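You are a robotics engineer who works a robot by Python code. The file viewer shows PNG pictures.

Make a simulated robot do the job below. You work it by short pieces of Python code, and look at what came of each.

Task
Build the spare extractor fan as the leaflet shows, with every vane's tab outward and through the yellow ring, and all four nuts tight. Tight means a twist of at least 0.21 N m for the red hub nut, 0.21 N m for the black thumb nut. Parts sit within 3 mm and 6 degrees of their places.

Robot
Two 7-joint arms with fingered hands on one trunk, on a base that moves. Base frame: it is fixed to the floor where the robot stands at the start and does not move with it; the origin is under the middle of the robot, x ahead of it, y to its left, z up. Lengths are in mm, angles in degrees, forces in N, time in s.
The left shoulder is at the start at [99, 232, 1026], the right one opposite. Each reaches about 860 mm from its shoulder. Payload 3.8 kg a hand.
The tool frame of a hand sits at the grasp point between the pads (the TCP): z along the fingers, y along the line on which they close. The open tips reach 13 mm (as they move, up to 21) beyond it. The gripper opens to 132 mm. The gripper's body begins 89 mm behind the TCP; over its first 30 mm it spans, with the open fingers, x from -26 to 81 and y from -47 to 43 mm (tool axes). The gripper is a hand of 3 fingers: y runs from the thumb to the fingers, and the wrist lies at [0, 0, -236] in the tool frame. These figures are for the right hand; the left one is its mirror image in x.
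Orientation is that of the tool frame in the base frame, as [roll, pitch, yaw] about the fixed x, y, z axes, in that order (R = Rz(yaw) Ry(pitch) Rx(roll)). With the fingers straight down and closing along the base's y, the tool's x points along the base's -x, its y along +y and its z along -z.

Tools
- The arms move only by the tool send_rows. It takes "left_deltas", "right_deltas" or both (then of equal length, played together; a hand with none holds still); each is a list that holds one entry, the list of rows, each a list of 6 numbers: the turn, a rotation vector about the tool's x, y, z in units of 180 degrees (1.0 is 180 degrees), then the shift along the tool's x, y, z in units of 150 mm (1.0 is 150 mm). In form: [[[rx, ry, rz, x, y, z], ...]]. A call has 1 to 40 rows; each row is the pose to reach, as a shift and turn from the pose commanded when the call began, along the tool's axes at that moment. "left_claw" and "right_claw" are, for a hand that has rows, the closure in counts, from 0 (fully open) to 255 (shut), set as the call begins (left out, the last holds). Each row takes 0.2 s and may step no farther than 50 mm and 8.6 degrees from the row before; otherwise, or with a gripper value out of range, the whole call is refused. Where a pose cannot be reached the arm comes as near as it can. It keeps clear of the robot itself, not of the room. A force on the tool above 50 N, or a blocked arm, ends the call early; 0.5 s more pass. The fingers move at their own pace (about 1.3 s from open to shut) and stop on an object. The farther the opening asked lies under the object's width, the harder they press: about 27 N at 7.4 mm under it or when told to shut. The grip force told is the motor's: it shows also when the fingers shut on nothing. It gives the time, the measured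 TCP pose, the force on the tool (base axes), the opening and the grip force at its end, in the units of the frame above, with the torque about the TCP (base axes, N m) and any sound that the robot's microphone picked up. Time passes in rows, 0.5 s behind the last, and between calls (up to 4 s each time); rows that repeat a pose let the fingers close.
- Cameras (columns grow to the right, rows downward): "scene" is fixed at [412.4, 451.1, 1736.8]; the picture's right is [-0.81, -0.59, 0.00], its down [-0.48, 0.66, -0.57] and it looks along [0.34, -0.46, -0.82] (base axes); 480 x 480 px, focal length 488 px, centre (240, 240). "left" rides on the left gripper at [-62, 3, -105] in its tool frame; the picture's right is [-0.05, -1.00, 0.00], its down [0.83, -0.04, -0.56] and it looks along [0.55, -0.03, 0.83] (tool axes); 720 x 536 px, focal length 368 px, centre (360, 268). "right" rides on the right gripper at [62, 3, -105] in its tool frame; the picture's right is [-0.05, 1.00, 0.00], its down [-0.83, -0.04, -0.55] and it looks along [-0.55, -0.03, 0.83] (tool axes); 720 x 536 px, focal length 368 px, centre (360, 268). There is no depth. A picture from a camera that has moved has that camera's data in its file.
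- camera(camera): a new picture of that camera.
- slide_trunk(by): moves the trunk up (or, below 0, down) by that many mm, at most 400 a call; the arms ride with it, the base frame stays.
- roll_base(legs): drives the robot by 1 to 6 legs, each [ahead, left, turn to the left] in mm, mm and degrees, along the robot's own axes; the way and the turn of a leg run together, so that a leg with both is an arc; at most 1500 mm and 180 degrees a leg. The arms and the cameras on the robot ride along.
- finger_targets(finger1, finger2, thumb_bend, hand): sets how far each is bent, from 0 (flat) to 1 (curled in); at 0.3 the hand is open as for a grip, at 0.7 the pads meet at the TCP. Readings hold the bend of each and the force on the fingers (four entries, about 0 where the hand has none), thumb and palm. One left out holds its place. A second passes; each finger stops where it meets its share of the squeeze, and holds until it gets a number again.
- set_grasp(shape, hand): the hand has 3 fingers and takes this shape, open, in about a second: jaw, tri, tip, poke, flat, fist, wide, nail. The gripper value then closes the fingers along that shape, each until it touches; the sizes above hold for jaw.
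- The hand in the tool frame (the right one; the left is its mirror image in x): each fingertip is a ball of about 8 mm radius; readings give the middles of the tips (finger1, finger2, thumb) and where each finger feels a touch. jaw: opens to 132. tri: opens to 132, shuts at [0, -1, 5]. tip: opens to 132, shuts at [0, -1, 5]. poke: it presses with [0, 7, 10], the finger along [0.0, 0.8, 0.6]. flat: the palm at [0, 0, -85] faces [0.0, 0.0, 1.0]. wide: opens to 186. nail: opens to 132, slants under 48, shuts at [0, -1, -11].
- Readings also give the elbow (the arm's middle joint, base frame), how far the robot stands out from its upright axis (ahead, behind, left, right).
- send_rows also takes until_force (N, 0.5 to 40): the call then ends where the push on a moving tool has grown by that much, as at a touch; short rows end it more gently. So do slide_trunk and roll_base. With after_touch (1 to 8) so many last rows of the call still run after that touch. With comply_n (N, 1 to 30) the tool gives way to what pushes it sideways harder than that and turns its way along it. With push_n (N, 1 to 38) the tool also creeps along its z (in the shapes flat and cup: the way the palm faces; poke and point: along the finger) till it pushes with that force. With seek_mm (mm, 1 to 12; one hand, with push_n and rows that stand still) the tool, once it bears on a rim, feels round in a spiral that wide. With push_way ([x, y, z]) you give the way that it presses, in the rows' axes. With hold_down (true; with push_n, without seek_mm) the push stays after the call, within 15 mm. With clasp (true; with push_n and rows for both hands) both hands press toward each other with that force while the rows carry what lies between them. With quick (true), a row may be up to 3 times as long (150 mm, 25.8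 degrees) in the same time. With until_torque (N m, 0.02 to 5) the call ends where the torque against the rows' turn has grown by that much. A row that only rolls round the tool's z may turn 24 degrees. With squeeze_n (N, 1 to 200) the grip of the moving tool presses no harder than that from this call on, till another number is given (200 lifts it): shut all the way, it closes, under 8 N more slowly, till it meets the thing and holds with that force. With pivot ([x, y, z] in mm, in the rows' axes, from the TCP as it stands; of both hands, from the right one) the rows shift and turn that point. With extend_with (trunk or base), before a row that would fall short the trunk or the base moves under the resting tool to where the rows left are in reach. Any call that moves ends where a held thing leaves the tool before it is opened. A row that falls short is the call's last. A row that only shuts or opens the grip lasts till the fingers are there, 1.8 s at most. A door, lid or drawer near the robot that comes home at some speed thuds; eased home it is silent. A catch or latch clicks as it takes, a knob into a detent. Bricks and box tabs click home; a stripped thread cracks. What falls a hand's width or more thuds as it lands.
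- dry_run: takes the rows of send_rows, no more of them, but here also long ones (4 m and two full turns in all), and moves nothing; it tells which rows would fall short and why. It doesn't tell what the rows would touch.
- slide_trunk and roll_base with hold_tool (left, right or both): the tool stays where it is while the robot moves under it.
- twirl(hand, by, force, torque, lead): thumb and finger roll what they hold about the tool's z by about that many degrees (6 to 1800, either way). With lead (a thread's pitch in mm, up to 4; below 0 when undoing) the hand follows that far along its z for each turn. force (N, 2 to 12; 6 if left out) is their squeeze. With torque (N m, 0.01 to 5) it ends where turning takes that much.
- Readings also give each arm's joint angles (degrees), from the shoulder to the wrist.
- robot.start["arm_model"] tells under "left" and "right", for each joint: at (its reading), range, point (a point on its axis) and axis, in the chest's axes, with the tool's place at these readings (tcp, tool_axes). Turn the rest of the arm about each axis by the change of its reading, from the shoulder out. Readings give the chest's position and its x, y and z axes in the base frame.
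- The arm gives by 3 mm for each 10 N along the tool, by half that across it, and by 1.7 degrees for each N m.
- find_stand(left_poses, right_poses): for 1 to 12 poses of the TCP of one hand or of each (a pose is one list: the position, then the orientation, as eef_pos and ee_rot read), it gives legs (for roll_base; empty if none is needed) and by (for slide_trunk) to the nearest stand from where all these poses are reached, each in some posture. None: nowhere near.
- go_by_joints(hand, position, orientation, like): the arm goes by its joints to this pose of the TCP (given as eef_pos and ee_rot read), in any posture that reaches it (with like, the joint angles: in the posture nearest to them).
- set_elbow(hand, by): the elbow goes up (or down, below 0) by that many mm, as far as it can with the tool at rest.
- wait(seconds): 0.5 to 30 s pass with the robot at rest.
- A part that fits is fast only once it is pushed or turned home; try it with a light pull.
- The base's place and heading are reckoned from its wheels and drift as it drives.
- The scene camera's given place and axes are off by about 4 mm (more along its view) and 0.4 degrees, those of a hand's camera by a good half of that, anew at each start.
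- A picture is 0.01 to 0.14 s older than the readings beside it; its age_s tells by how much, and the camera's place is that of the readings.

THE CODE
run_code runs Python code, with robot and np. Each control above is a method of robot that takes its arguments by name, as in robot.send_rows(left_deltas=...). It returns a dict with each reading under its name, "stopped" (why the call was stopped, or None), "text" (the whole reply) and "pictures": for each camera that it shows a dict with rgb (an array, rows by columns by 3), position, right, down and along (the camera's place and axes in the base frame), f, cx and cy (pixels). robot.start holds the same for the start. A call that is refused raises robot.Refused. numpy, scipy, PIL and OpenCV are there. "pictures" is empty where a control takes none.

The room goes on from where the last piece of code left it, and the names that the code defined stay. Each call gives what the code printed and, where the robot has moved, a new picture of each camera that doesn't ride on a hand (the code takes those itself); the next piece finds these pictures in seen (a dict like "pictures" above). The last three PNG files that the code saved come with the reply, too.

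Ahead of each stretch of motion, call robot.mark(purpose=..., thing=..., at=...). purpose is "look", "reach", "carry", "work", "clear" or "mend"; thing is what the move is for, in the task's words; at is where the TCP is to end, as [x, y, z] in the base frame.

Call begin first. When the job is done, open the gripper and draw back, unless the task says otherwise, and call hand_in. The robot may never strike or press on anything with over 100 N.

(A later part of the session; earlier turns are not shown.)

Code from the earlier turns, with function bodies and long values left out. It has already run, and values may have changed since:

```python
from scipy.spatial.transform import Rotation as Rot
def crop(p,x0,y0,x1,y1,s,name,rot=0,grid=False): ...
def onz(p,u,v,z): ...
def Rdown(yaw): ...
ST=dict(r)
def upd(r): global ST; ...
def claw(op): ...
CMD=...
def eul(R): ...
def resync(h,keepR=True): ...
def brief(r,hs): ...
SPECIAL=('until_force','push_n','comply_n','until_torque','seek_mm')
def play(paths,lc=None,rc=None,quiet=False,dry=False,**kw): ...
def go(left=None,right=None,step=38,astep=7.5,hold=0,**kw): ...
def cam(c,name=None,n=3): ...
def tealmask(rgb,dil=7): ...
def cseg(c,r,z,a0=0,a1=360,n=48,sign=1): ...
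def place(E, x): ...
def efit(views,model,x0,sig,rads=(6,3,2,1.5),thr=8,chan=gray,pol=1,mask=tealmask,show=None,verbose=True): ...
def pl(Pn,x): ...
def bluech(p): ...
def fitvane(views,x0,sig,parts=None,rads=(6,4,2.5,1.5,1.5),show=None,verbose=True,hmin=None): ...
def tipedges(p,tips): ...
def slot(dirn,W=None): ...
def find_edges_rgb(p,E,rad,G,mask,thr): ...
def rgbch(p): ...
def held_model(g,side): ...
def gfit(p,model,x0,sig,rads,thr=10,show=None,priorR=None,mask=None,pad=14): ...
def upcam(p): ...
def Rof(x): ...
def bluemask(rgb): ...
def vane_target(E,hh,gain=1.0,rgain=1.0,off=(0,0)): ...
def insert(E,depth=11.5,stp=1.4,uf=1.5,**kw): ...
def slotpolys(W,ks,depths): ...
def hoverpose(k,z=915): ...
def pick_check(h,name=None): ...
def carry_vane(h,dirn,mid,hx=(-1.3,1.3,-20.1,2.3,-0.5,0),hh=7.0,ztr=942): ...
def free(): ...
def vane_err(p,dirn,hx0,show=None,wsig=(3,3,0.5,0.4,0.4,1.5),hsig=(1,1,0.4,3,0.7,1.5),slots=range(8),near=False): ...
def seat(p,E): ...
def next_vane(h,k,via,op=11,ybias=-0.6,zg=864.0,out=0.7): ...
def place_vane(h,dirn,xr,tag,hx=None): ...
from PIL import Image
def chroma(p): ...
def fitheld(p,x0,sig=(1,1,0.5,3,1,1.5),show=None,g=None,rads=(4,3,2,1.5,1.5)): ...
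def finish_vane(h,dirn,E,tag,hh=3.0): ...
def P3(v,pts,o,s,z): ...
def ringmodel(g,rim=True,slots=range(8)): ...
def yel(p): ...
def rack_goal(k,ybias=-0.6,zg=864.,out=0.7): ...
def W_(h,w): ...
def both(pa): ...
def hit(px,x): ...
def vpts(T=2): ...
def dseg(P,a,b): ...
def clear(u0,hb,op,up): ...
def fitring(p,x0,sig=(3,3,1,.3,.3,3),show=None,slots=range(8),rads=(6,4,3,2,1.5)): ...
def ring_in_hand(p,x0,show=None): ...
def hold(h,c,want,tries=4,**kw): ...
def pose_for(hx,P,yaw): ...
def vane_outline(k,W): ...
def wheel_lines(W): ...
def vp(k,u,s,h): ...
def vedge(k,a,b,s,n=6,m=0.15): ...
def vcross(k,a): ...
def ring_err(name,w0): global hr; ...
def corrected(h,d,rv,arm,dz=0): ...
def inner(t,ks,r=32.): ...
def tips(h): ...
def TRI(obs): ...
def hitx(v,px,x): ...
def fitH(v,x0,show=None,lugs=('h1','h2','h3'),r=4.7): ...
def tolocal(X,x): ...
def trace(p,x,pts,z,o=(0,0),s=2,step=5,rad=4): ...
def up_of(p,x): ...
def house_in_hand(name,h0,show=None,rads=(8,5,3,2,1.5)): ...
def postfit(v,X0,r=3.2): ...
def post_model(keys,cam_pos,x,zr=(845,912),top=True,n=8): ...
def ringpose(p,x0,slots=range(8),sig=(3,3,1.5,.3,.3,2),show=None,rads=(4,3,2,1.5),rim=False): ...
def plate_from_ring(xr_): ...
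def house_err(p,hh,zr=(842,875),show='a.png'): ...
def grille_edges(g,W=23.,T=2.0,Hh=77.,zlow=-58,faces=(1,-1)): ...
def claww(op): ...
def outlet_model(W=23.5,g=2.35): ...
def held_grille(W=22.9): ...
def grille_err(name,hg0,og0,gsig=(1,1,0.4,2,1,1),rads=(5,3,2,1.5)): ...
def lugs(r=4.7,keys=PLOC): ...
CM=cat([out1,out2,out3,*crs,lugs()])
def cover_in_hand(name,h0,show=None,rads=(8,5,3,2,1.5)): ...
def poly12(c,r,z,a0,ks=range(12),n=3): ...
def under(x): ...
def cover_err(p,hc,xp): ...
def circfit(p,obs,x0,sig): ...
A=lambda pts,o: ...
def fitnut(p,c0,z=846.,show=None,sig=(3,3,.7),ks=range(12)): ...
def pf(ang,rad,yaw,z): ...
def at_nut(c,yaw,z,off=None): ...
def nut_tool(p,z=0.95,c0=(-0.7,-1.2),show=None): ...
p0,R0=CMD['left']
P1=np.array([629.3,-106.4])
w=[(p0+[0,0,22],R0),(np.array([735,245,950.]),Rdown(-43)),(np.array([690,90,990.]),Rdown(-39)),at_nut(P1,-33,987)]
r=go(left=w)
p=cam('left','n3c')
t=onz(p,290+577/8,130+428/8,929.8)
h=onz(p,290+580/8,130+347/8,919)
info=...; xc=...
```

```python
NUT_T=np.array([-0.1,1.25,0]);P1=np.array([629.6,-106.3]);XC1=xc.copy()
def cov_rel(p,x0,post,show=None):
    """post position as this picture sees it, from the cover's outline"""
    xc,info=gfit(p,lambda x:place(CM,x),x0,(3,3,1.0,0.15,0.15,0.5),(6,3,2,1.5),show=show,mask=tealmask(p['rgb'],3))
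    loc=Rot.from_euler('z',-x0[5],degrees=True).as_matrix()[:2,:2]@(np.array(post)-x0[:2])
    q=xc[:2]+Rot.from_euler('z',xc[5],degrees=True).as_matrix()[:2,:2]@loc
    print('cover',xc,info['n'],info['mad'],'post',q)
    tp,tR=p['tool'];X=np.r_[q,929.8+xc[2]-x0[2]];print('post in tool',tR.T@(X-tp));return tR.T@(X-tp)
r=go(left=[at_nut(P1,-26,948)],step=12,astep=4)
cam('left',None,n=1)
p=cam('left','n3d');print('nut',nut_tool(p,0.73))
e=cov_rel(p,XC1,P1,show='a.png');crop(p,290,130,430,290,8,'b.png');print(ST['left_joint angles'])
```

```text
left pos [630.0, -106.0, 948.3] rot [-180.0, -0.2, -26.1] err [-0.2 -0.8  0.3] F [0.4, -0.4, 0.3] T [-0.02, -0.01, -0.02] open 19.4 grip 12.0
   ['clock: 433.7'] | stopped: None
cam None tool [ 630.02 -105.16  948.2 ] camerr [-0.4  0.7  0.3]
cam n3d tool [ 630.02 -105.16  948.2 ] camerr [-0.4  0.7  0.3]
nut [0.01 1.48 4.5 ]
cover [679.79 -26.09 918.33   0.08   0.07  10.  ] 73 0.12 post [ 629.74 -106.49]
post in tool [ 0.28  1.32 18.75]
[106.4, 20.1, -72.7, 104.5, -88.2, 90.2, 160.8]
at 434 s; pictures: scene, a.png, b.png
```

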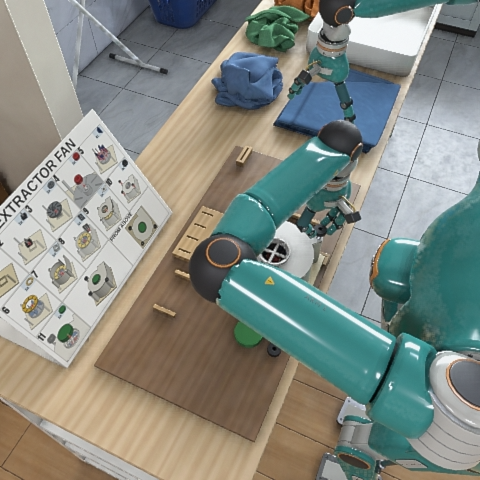

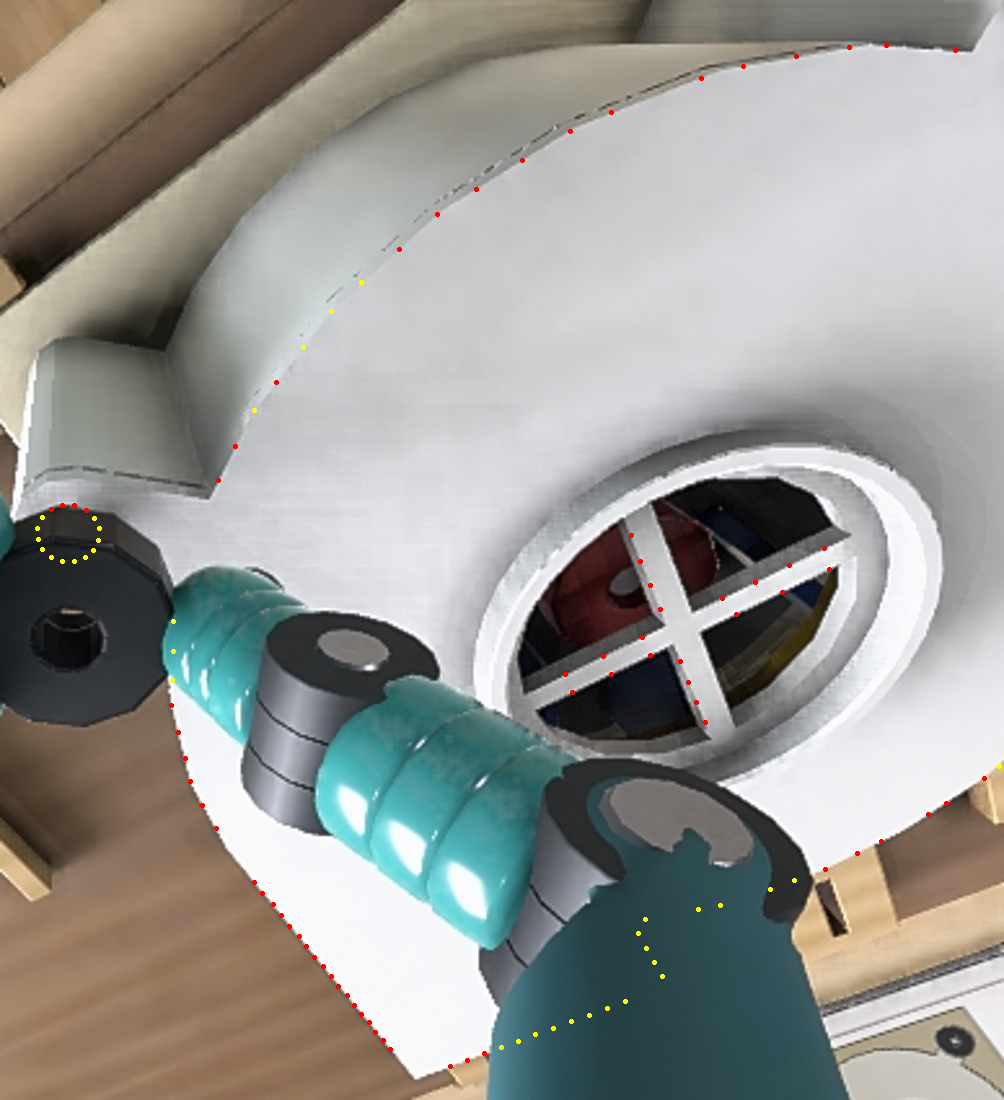

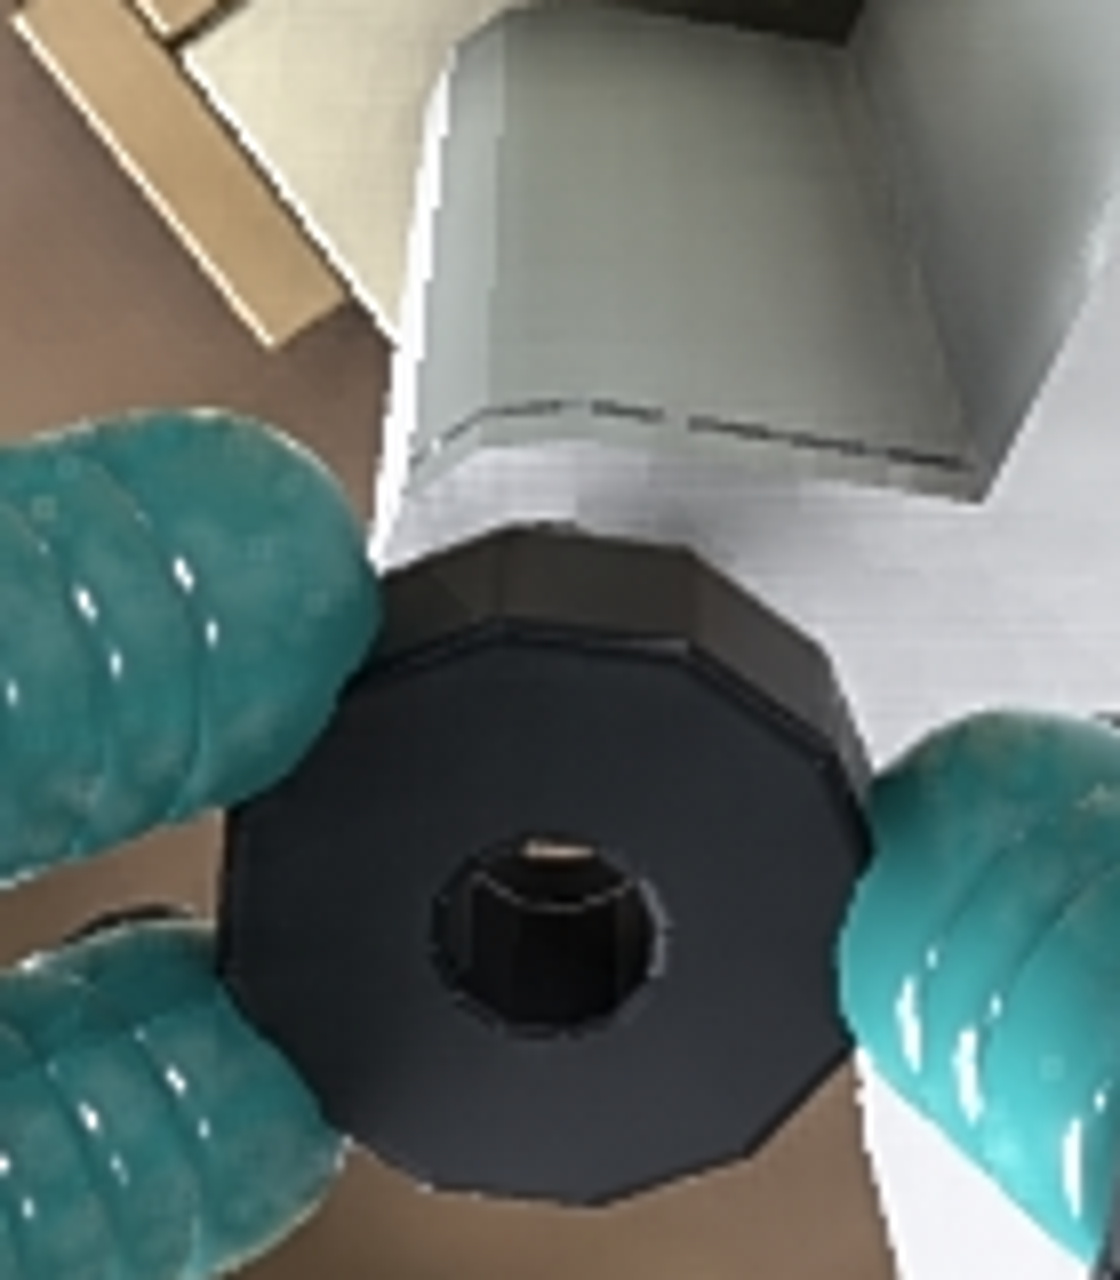

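```python
NUT_T=np.array([-0.1,1.35,0])
p0,R0=CMD['left']
r=play({'left':[(p0-[0,0,z],R0) for z in (1.5,3,4.5,6,7.5,9,10.5,12,13)]},until_force=3)
print(ST['left_fingertips'],ST['left_finger forces'],ST.get('left_touch'))
cam('left',None,n=1)
p=cam('left','n3e');print('nut',nut_tool(p,0.73))
e=cov_rel(p,XC1,P1);crop(p,290,130,430,290,8,'b.png')
```

```text
left pos [629.9, -106.4, 937.9] rot [-180.0, -0.2, -26.2] err [-0.6 -1.6  0.3] F [-0.4, -0.3, 1.4] T [-0.04, -0.01, -0.01] open 20.1 grip 12.4
   ['clock: 436.2', "stopped in row 9 (left hand): the force on the tool changed by as much as was asked; the commanded pose now lies on the row's line, as far along as the tool got"] | stopped: stopped in row 9 (left hand): the force on the tool changed by as much as was asked; the commanded pose now lies on the row's line, as far along as the tool got
[[-12.5, 15.6, 6.0], [12.3, 16.6, 4.6], [-0.1, -19.6, 3.9]] [5.8, 6.9, 0.0, 0.1, 11.2, 0.1] [[-8.2, 11.2, 4.9], [9.1, 11.4, 4.8], [0.0, -12.9, 3.7]]
cam None tool [ 629.94 -106.2   937.79] camerr [-1.1 -2.6  0.2]
cam n3e tool [ 629.94 -106.2   937.79] camerr [-1.1 -2.6  0.2]
nut [0.18 1.13 4.51]
cover [679.95 -26.27 919.06   0.11   0.09  10.1 ] 73 0.12 post [ 630.03 -106.76]
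post in tool [0.31 0.46 7.62]
at 436 s; pictures: scene, b.png
```

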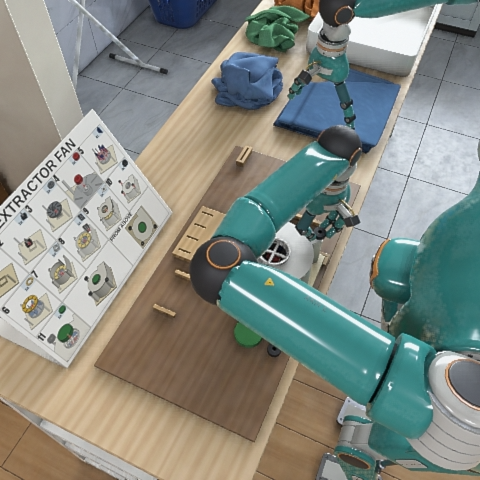

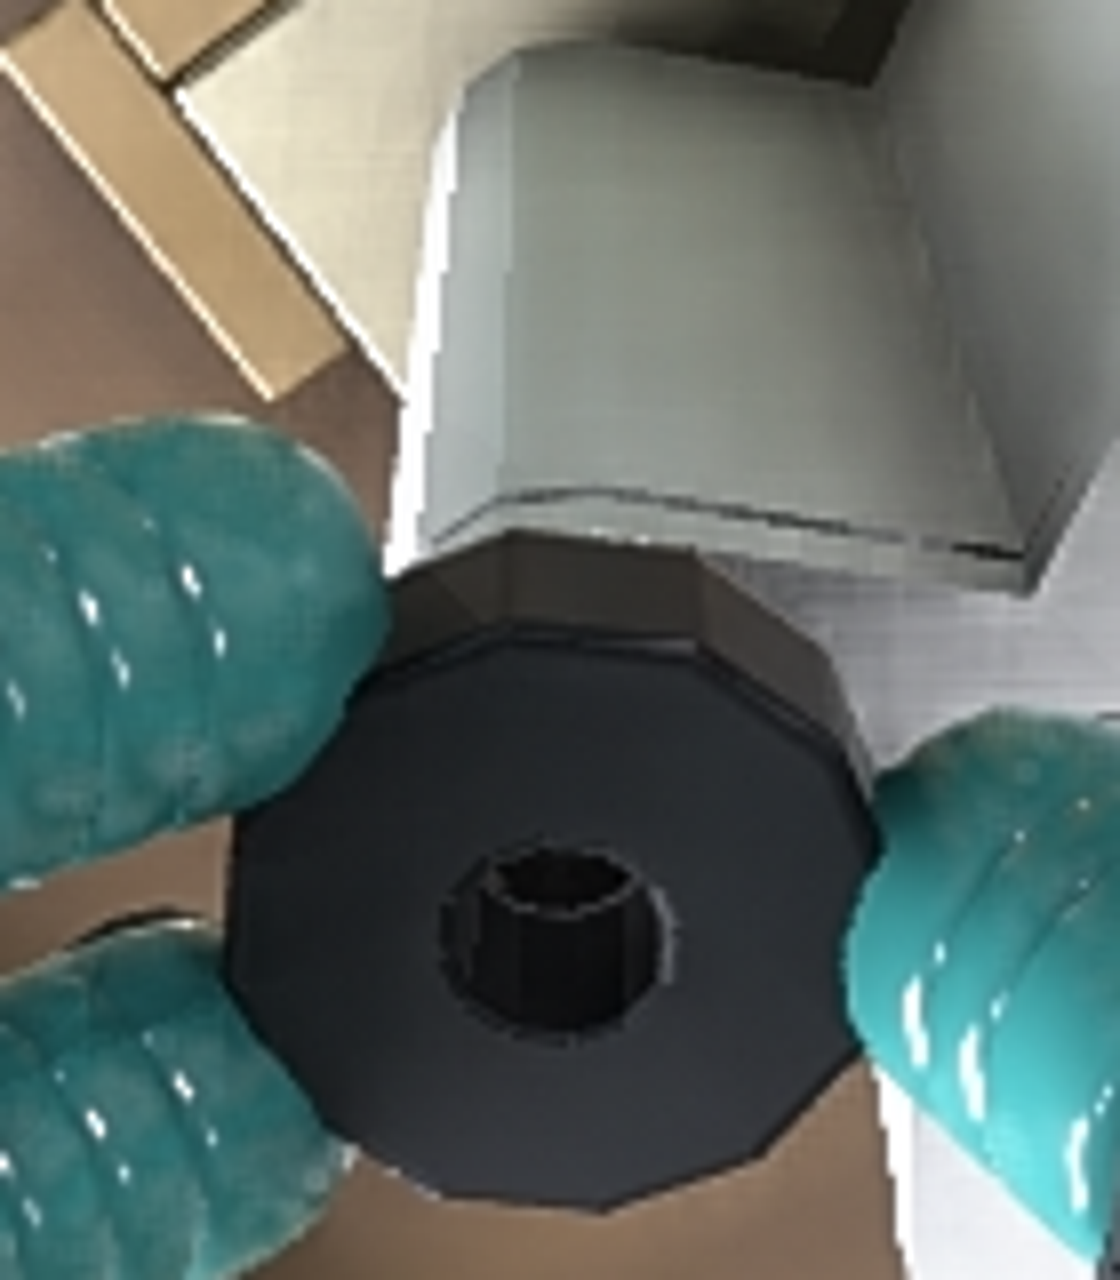

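```python
print(SPECIAL)
rows=[[0,0,312*k/13/180,0,0,0] for k in range(1,14)]
try:
    x=robot.dry_run(left_deltas=[rows],pivot=[0,1.1,0]);print(x['text'][:600])
except Exception as e: print('E',e)
try:
    x=robot.dry_run(left_deltas=[rows]);print(x['text'][:600])
except Exception as e: print('E',e)
```

```text
('until_force', 'push_n', 'comply_n', 'until_torque', 'seek_mm')
every row is in reach
left fingertips at the last pose, as now bent (base frame): [[625.0, -124.0, 933.0], [647.0, -116.0, 933.0], [622.0, -87.0, 934.0]]
every row is in reach
left fingertips at the last pose, as now bent (base frame): [[625.0, -124.0, 933.0], [648.0, -116.0, 933.0], [623.0, -87.0, 934.0]]
at 436 s; pictures: scene
```

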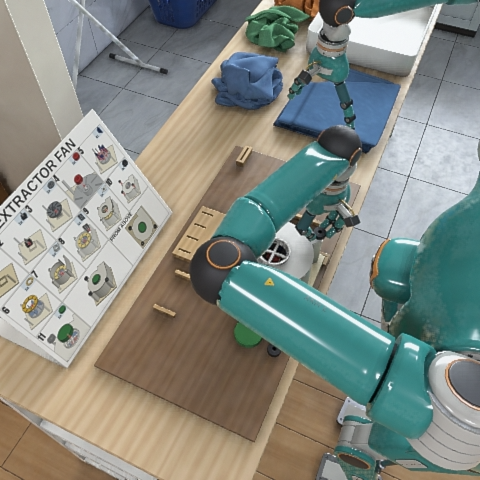

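```python
def roll(h,total,stp=24,piv=(0,1.1,0),dz=0,ease=True,lead=0,**kw):
    sg=np.sign(total);T=abs(total)
    if ease and T>2*stp:
        n=int(np.ceil((T-stp)/stp));a=np.r_[stp/2,stp/2+(T-stp)*np.arange(1,n+1)/n,T]
    else:
        n=int(np.ceil(T/stp));a=T*np.arange(1,n+1)/n
    a=np.r_[np.zeros(lead),a]
    rows=[[0,0,float(sg*x/180),0,0,float(dz*x/T/150)] for x in a]
    p,Rr=CMD[h];piv=np.array(piv,float);j0=ST[h+'_joint angles'][6];z0=ST[h+'_eef_pos'][2]
    r=upd(robot.send_rows(**{h+'_deltas':[rows]},pivot=list(map(float,piv)),**kw))
    R2=Rr@Rot.from_euler('z',total,degrees=True).as_matrix();CMD[h]=(p+Rr@(piv+[0,0,dz])-R2@piv,R2)
    if r['stopped'] or any(k in kw for k in SPECIAL): resync(h)
    brief(r,{h:0})
    print('   turned',round(j0-r[h+'_joint angles'][6],1),'j7',r[h+'_joint angles'][6],'dz',round(r[h+'_eef_pos'][2]-z0,1),'tips',r[h+'_fingertips'],'ff',r[h+'_finger forces'],r.get(h+'_touch'),r.get('sound'))
    return r
robot.mark(purpose='work',thing='black thumb nut',at=CMD['left'][0].tolist())
r=roll('left',312,push_n=2.5,until_torque=0.15)
cam('left',None,n=1)
p=cam('left','n3f');print('nut',nut_tool(p,0.73))
e=cov_rel(p,XC1,P1);Image.fromarray(p['rgb']).resize((1440,1072),Image.BICUBIC).save('a.png');print(CMD['left'][0])
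```

```text
left pos [629.6, -105.8, 935.9] rot [179.7, 0.1, 22.0] err [-0.4 -0.6  0.5] F [-1.4, -2.2, 2.6] T [-0.03, -0.05, 0.03] open 21.3 grip 12.1
   ['clock: 440.0'] | stopped: None
   turned 311.8 j7 -151.0 dz -2.0 tips [[-12.2, 16.3, 5.1], [12.3, 16.6, 4.6], [-0.2, -18.7, 3.0]] ff [6.0, 7.0, 0.1, 0.1, 10.3, 0.0] [[-7.5, 11.6, 5.2], [8.9, 11.2, 4.2], [0.1, -11.8, 2.8]] None
cam None tool [ 628.97 -105.48  935.49] camerr [-2.5 -0.3 -0.1]
cam n3f tool [ 628.97 -105.48  935.49] camerr [-2.5 -0.3 -0.1]
nut [0.1  1.41 4.36]
cover [679.65 -26.67 918.74   0.14   0.13   9.91] 102 0.18 post [ 629.47 -106.99]
post in tool [-0.1   1.57  5.64]
[ 629.98 -105.2   935.41]
at 440 s; pictures: scene, a.png
```

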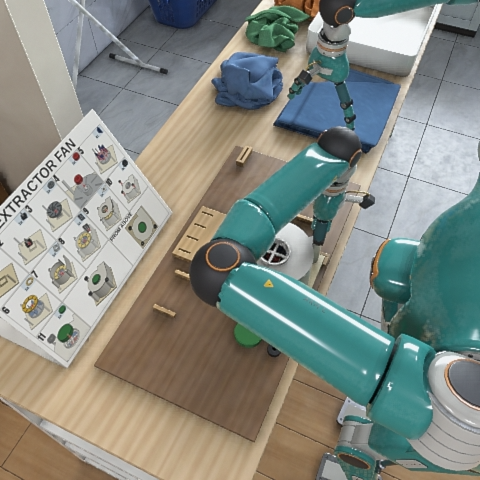

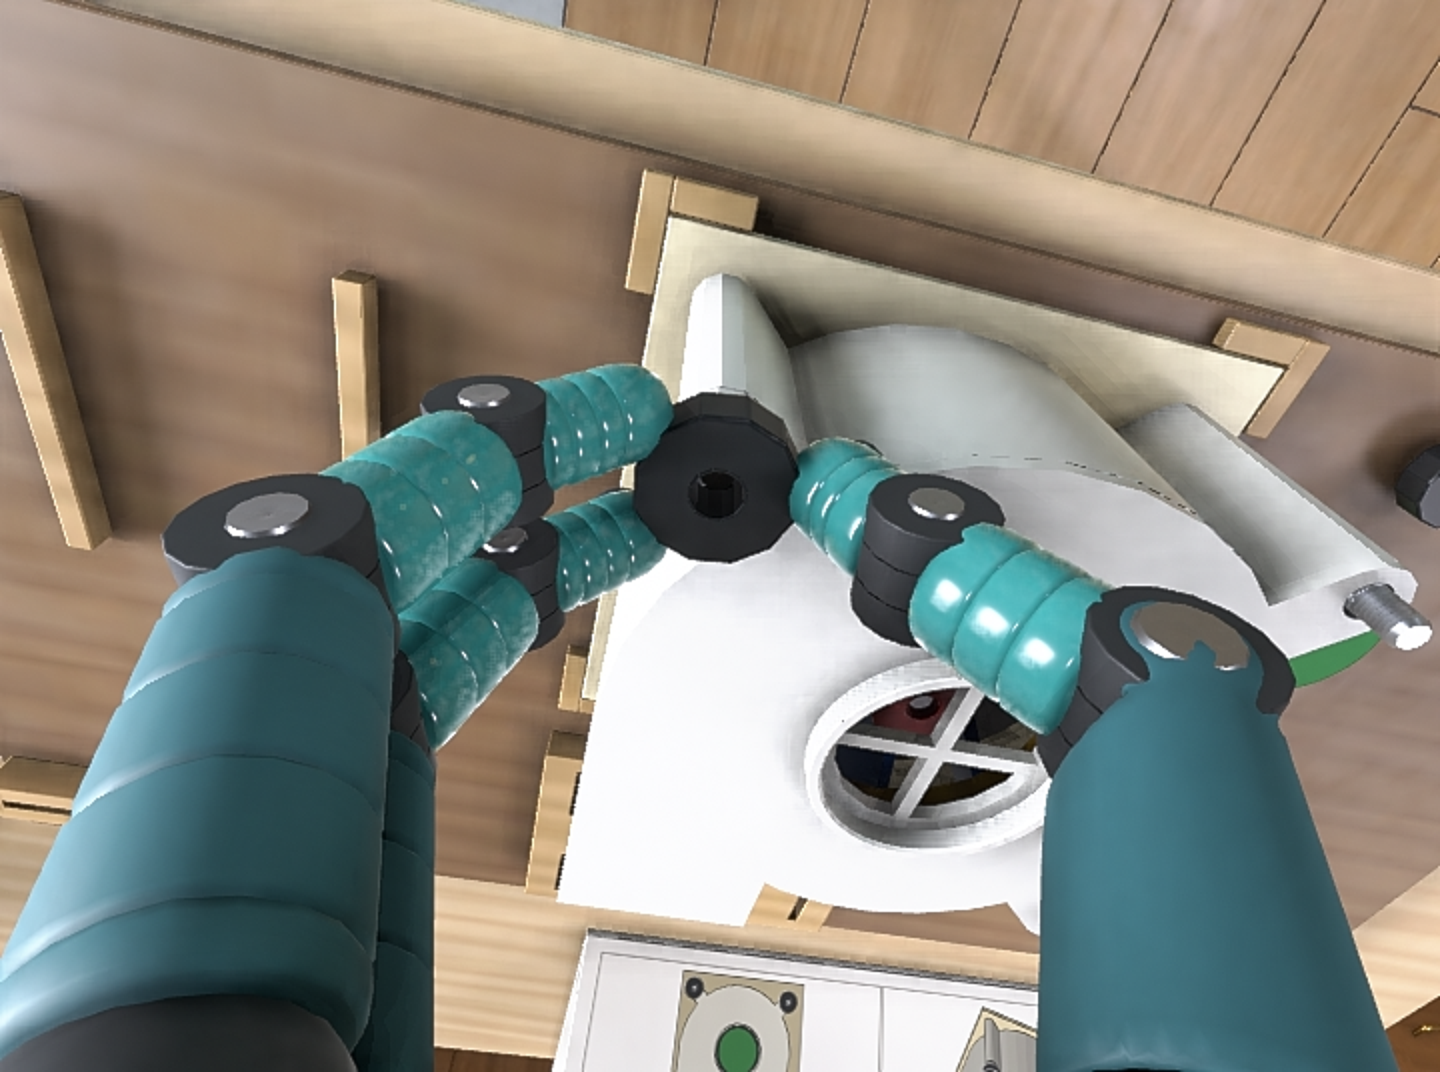

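```python
def roll(h,total,stp=24,piv=(0,1.3,0),shift=(0,0,0),ease=True,lead=0,**kw):
    sg=np.sign(total);T=abs(total)
    if ease and T>2*stp:
        n=int(np.ceil((T-stp)/stp));a=np.r_[stp/2,stp/2+(T-stp)*np.arange(1,n+1)/n,T]
    else:
        n=int(np.ceil(T/stp));a=T*np.arange(1,n+1)/n
    a=np.r_[np.zeros(lead),a]
    p,Rr=CMD[h];piv=np.array(piv,float);j0=ST[h+'_joint angles'][6];z0=ST[h+'_eef_pos'][2];s=Rr.T@np.array(shift,float)
    rows=[[0,0,float(sg*x/180)]+list(map(float,s*x/T/150)) for x in a]
    r=upd(robot.send_rows(**{h+'_deltas':[rows]},pivot=list(map(float,piv)),**kw))
    R2=Rr@Rot.from_euler('z',total,degrees=True).as_matrix();CMD[h]=(p+Rr@(piv+s)-R2@piv,R2)
    if r['stopped'] or any(k in kw for k in SPECIAL): resync(h)
    brief(r,{h:0})
    print('   turned',round(j0-r[h+'_joint angles'][6],1),'j7',r[h+'_joint angles'][6],'dz',round(r[h+'_eef_pos'][2]-z0,1),'tips',r[h+'_fingertips'],'ff',r[h+'_finger forces'],r.get(h+'_touch'),[v for k,v in r.items() if 'sound' in k or 'hear' in k])
    return r
r=roll('left',-312,lead=1,shift=(-0.3,-0.5,0),left_claw=claw(32))
cam('left',None,n=1)
p=cam('left','n3g');print('nut',nut_tool(p,936.2-p['tool'][0][2]))
e=cov_rel(p,XC1,P1);crop(p,260,130,460,330,6,'a.png');print(CMD['left'][0])
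```

```text
left pos [630.1, -105.8, 935.4] rot [179.8, -0.2, -25.7] err [-0.6 -0.1 -0. ] F [-0.1, -0.4, 0.1] T [0.01, -0.01, 0.0] open 32.5 grip 0.0
   ['clock: 444.1'] | stopped: None
   turned -312.2 j7 161.2 dz -0.5 tips [[-12.5, 23.5, 5.1], [12.1, 24.1, 5.1], [-0.9, -25.2, 4.0]] ff [0.0, 0.0, 0.0, 0.0, 0.1, 0.0] None []
cam None tool [ 629.78 -106.18  935.64] camerr [-2.1 -1.2  0.6]
cam n3g tool [ 629.78 -106.18  935.64] camerr [-2.1 -1.2  0.6]
nut [1.12 0.9  4.32]
cover [680.06 -26.53 919.01   0.09   0.07   9.81] 71 0.21 post [ 629.74 -106.76]
post in tool [0.2  0.54 5.51]
[ 630.74 -105.73  935.41]
at 444 s; pictures: scene, a.png
```

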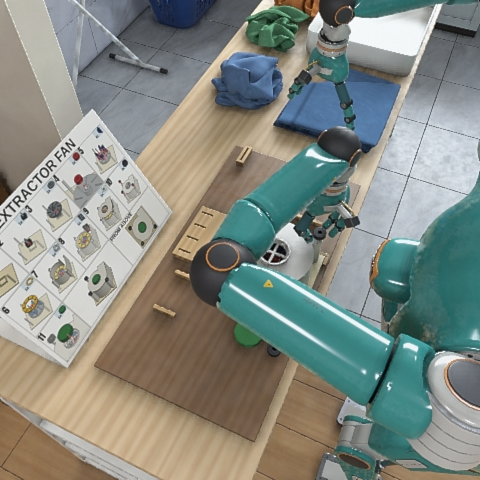

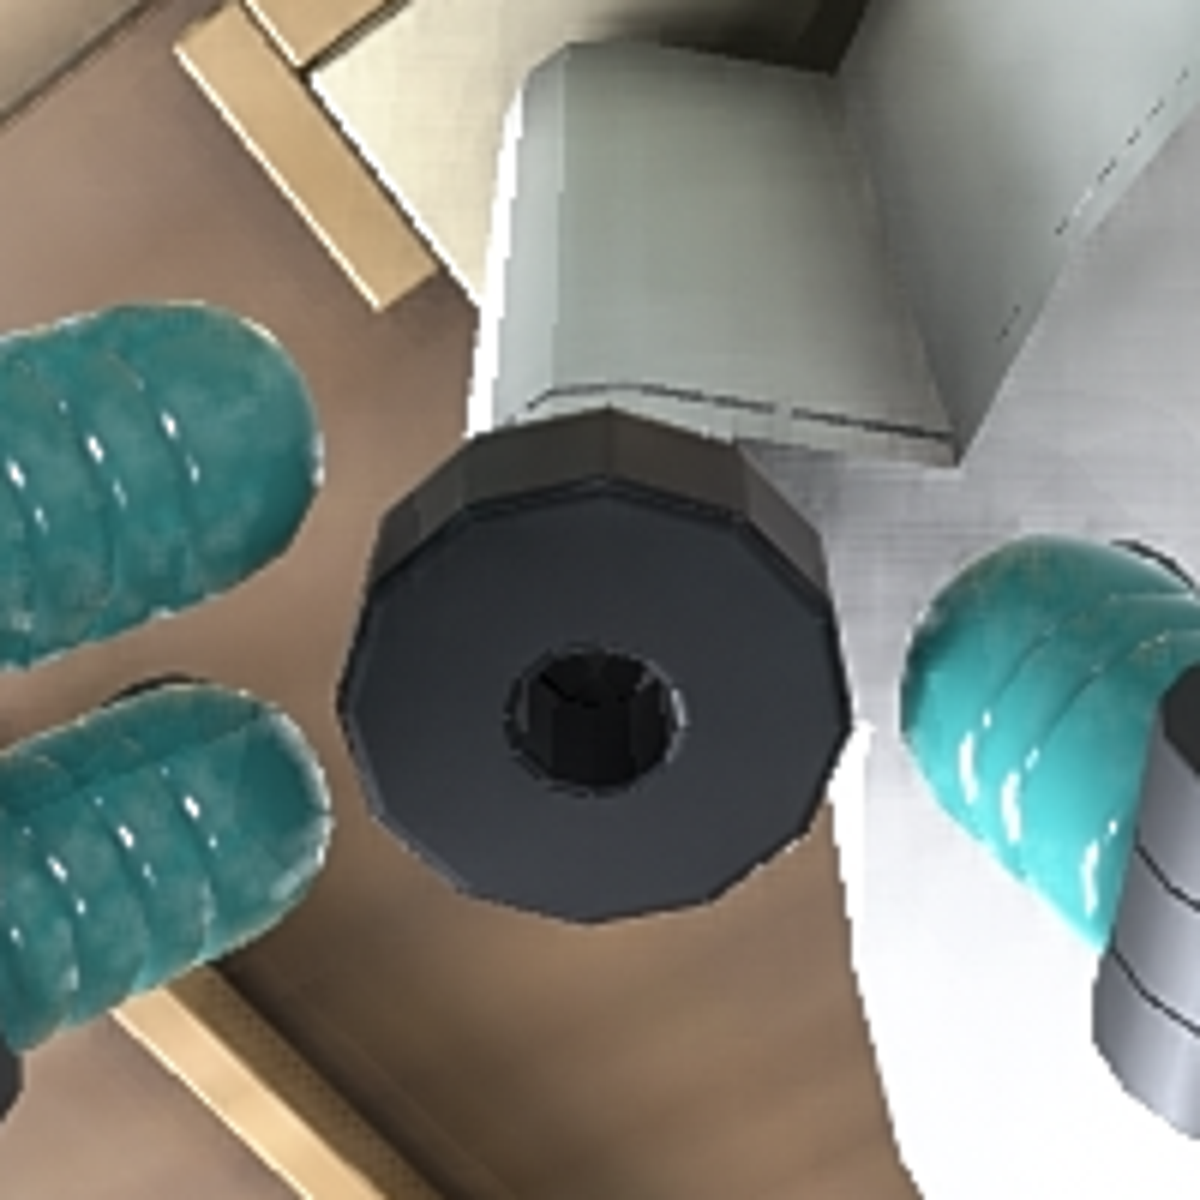

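```python
r=roll('left',312,stp=20,lead=2,piv=(0.3,1.0,0),left_claw=255,squeeze_n=10,push_n=2.5,until_torque=0.12)
cam('left',None,n=1)
p=cam('left','n3h');print('nut',nut_tool(p,0.73))
e=cov_rel(p,XC1,P1);crop(p,260,130,460,330,6,'a.png');print(CMD['left'][0])
```

```text
left pos [629.3, -105.3, 933.5] rot [179.7, 0.0, 21.8] err [-0.1  0.3  0.8] F [0.7, 0.4, 1.1] T [-0.04, 0.02, 0.04] open 21.2 grip 7.0
   ['clock: 449.6'] | stopped: None
   turned 312.4 j7 -151.2 dz -1.9 tips [[-11.9, 17.5, 4.8], [11.8, 17.5, 5.4], [0.0, -18.9, 3.4]] ff [4.2, 5.1, 0.0, 0.0, 8.2, 0.0] [[-8.2, 12.8, 4.6], [8.0, 12.7, 5.1], [-1.7, -11.9, 3.6]] []
cam None tool [ 629.23 -105.88  933.12] camerr [-0.4 -1.   0.6]
cam n3h tool [ 629.23 -105.88  933.12] camerr [-0.4 -1.   0.6]
nut [0.75 1.67 4.44]
cover [679.46 -26.97 919.01   0.1    0.07  10.21] 99 0.18 post [ 629.7  -107.54]
post in tool [-0.19  1.71  3.  ]
[ 629.42 -105.59  932.66]
at 450 s; pictures: scene, a.png
```

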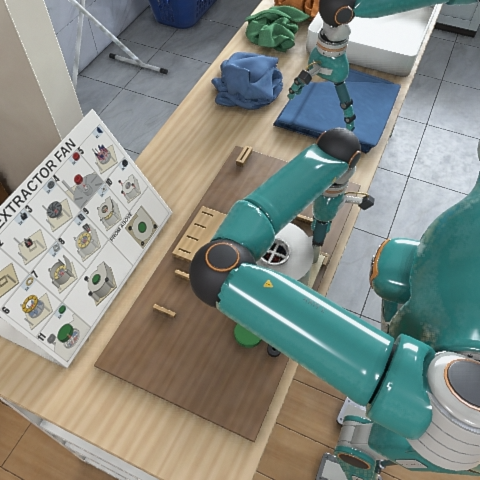

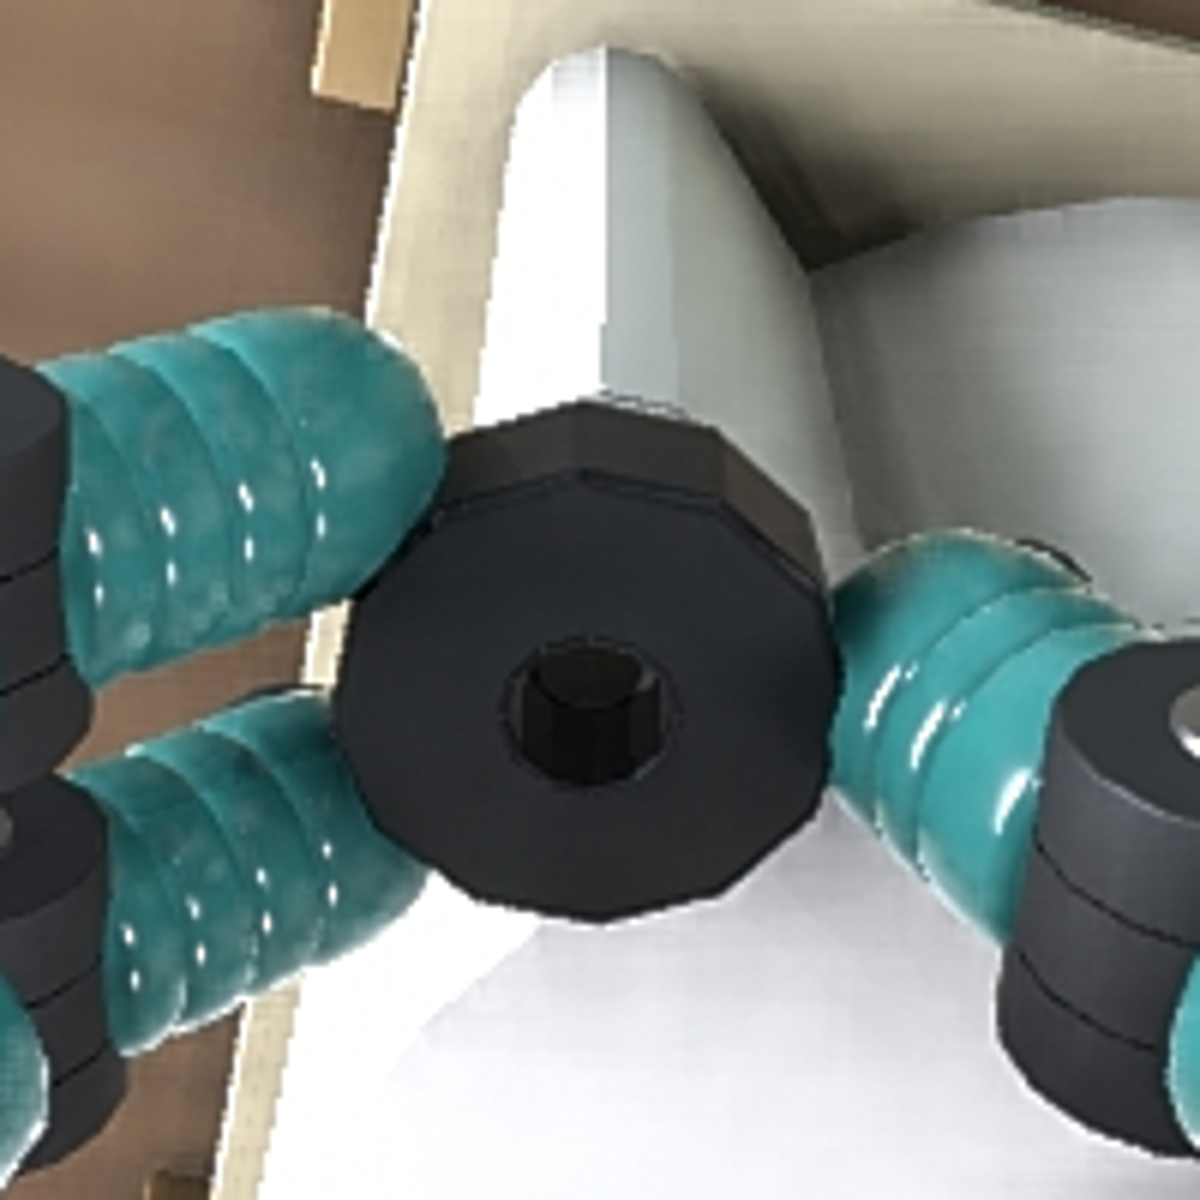

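```python
r=roll('left',-312,lead=1,shift=(0.0,0.0,1.3),left_claw=claw(32))
r=roll('left',300,stp=16,lead=2,piv=(0.0,1.3,0),left_claw=255,squeeze_n=10,push_n=2,until_torque=0.12)
cam('left',None,n=1)
p=cam('left','n3i');print('nut',nut_tool(p,0.73))
crop(p,260,130,460,330,6,'a.png');print(CMD['left'][0])
```

```text
left pos [631.8, -105.0, 932.9] rot [180.0, -0.1, -25.8] err [ 1.3  0.6 -1.1] F [-0.5, -0.5, 0.0] T [0.02, -0.01, 0.02] open 31.0 grip 0.0
   ['clock: 453.9'] | stopped: None
   turned -312.3 j7 161.1 dz -0.6 tips [[-12.6, 24.5, 5.3], [11.6, 23.6, 5.7], [0.2, -25.0, 4.3]] ff [0.0, 0.0, 0.0, 0.0, 0.0, 0.0] None []
left pos [628.9, -104.5, 931.2] rot [179.6, 0.0, 33.9] err [-0.5  1.5  0.3] F [-0.3, -0.3, 2.5] T [0.0, 0.0, 0.06] open 19.7 grip 9.5
   ['clock: 459.9'] | stopped: None
   turned 300.0 j7 -138.9 dz -1.7 tips [[-12.6, 18.2, 5.4], [12.3, 16.9, 5.1], [0.1, -18.7, 4.4]] ff [4.8, 5.6, 0.0, 0.0, 9.4, 0.1] [[-8.5, 12.4, 5.5], [7.3, 13.3, 5.0], [1.5, -11.7, 3.6]] []
cam None tool [ 628.46 -105.76  931.49] camerr [-2.2 -0.4  1.3]
cam n3i tool [ 628.46 -105.76  931.49] camerr [-2.2 -0.4  1.3]
nut [1.32 1.39 4.75]
[ 629.42 -105.98  930.94]
at 460 s; pictures: scene, a.png
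```

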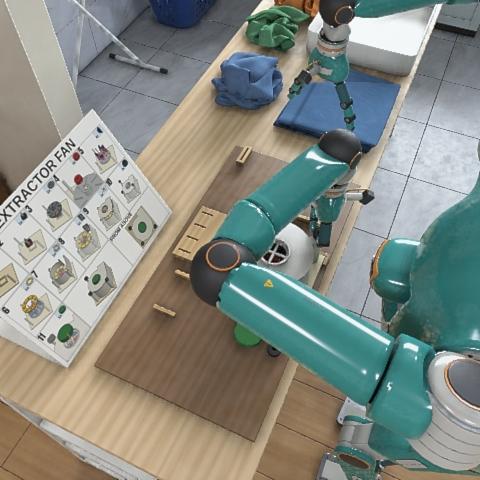

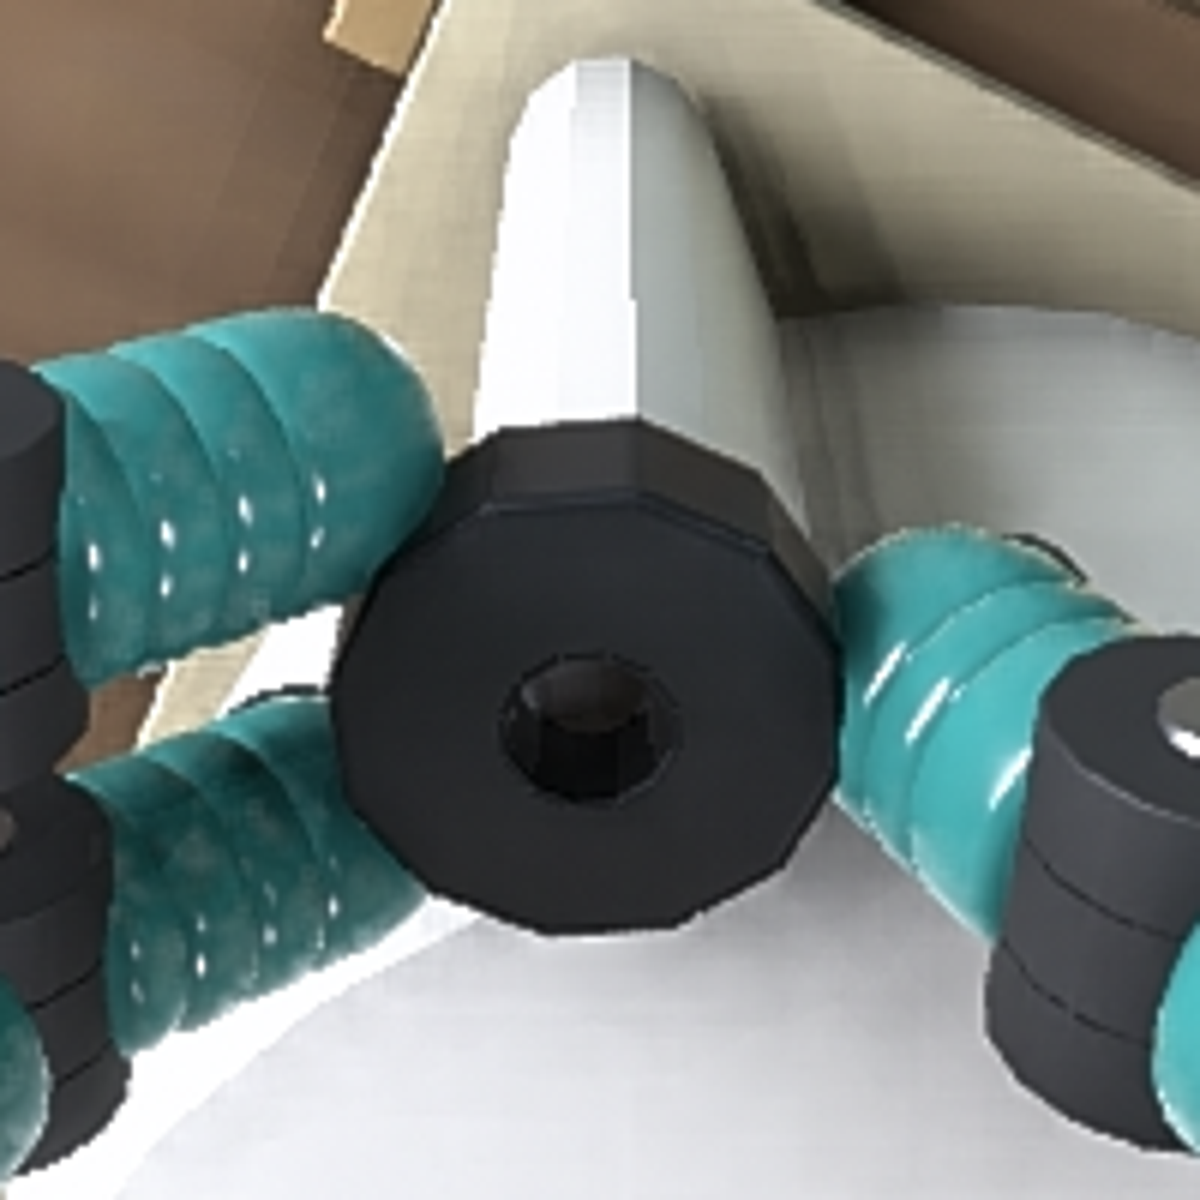

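```python
r=roll('left',22,stp=4,ease=False,lead=2,piv=(0.0,1.4,0),left_claw=255,squeeze_n=20,until_torque=0.21)
print(r['text'][:700])
```

```text
left pos [629.3, -104.2, 931.1] rot [179.6, 0.0, 12.2] err [-0.4  1.6  0.2] F [0.1, 1.5, 0.1] T [-0.06, 0.01, 0.06] open 20.1 grip 20.0
   ['clock: 461.7'] | stopped: None
   turned 21.9 j7 -160.8 dz -0.1 tips [[-11.8, 17.3, 5.1], [12.3, 16.9, 5.1], [0.3, -18.1, 2.9]] ff [10.3, 11.2, 0.0, 0.0, 19.6, 0.0] [[-7.9, 12.5, 4.8], [9.1, 11.4, 5.3], [0.7, -12.4, 2.7]] []
clock: 461.7
left_eef_pos: [629.3, -104.2, 931.1]
left_ee_rot: [179.6, 0.0, 12.2]
left_wrist_force: [0.1, 1.5, 0.1]
left_torque: [-0.06, 0.01, 0.06]
left_opening: 20.1
left_finger_force: 20.0
left_shape: tip
left_bend: [0.65, 0.65, 0.64]
left_finger forces: [10.3, 11.2, 0.0, 0.0, 19.6, 0.0]
left_fingertips: [[-11.8, 17.3, 5.1], [12.3, 16.9, 5.1], [0.3, -18.1, 2.9]]
left_touch: [[-7.9, 12.5, 4.8], [9.1, 11.4, 5.3], [0.7, -12.4, 2.7]]
left_joint angles: [104.7, 19.6, -74.0, 104.8, -90.2, 89.0, -160.8]
left_elbow: [637.1, 193.0, 1171.1]
right_eef_pos: [781.1, -339.3, 1021.3]
right_ee_rot: [-179.9, 0.1, 81.9]
right_wrist_force: [0.8, 0.1, 0.0]
right_torque: [0.03, -0.02, 0.05]
right_opening: 136
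at 462 s; pictures: scene
```

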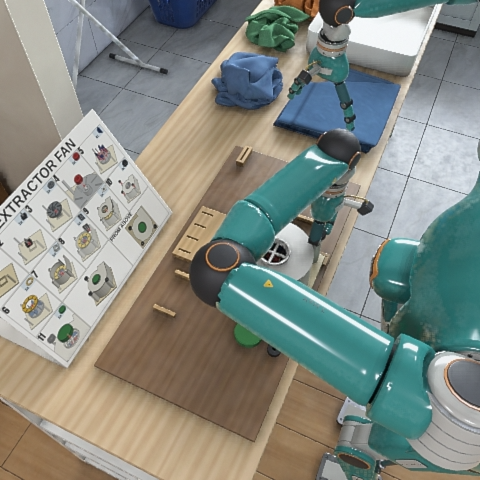

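```python
r=roll('left',-320,lead=1,shift=(0.0,0.0,2.6),left_claw=claw(32))
cam('left',None,n=1)
p=cam('left','n3j');print('nut',nut_tool(p,934.2-p['tool'][0][2]));e=cov_rel(p,XC1,P1);crop(p,260,130,460,330,6,'b.png')
r=roll('left',312,stp=16,lead=2,piv=(0.0,1.3,0),shift=(0,0,-1.2),left_claw=255,squeeze_n=12,until_torque=0.14)
cam('left',None,n=1)
p=cam('left','n3k');print('nut',nut_tool(p,0.73))
crop(p,260,130,460,330,6,'a.png');print(CMD['left'][0])
```

```text
left pos [630.7, -105.8, 931.9] rot [180.0, -0.3, -27.5] err [ 0.1  0.1 -1.6] F [1.0, -0.3, 0.2] T [0.02, 0.05, -0.03] open 32.0 grip 0.1
   ['clock: 466.2'] | stopped: None
   turned -320.1 j7 159.3 dz 0.8 tips [[-11.2, 23.8, 5.4], [11.8, 23.5, 4.7], [-0.1, -25.1, 4.7]] ff [0.0, 0.0, 0.1, 0.0, 0.0, 0.1] None []
cam None tool [ 630.05 -106.07  932.68] camerr [-1.6 -0.6 -1. ]
cam n3j tool [ 630.05 -106.07  932.68] camerr [-1.6 -0.6 -1. ]
nut [-0.59  0.88  4.62]
cover [678.4  -25.19 919.19   0.33   0.03  10.43] 73 0.48 post [ 628.95 -105.97]
post in tool [-1.03  0.41  2.37]
left pos [631.0, -106.9, 932.1] rot [179.8, -0.1, 20.0] err [ 1.5 -1.3 -0.4] F [3.0, 0.2, -0.5] T [-0.01, 0.01, 0.02] open 20.0 grip 9.0
   ['clock: 471.6'] | stopped: None
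   turned 312.5 j7 -153.2 dz 0.2 tips [[-11.9, 16.6, 4.5], [12.2, 15.5, 6.1], [0.2, -18.7, 4.2]] ff [3.7, 5.1, 0.0, 0.0, 7.2, 0.0] [[-8.3, 12.6, 5.8], [7.3, 11.8, 4.5], [-0.7, -13.4, 3.5]] []
cam None tool [ 629.89 -106.42  932.15] camerr [-0.  -1.4 -0.6]
cam n3k tool [ 629.89 -106.42  932.15] camerr [-0.  -1.4 -0.6]
nut [-0.6   0.81  4.71]
[ 629.52 -105.57  932.45]
at 472 s; pictures: scene, b.png, a.png
```

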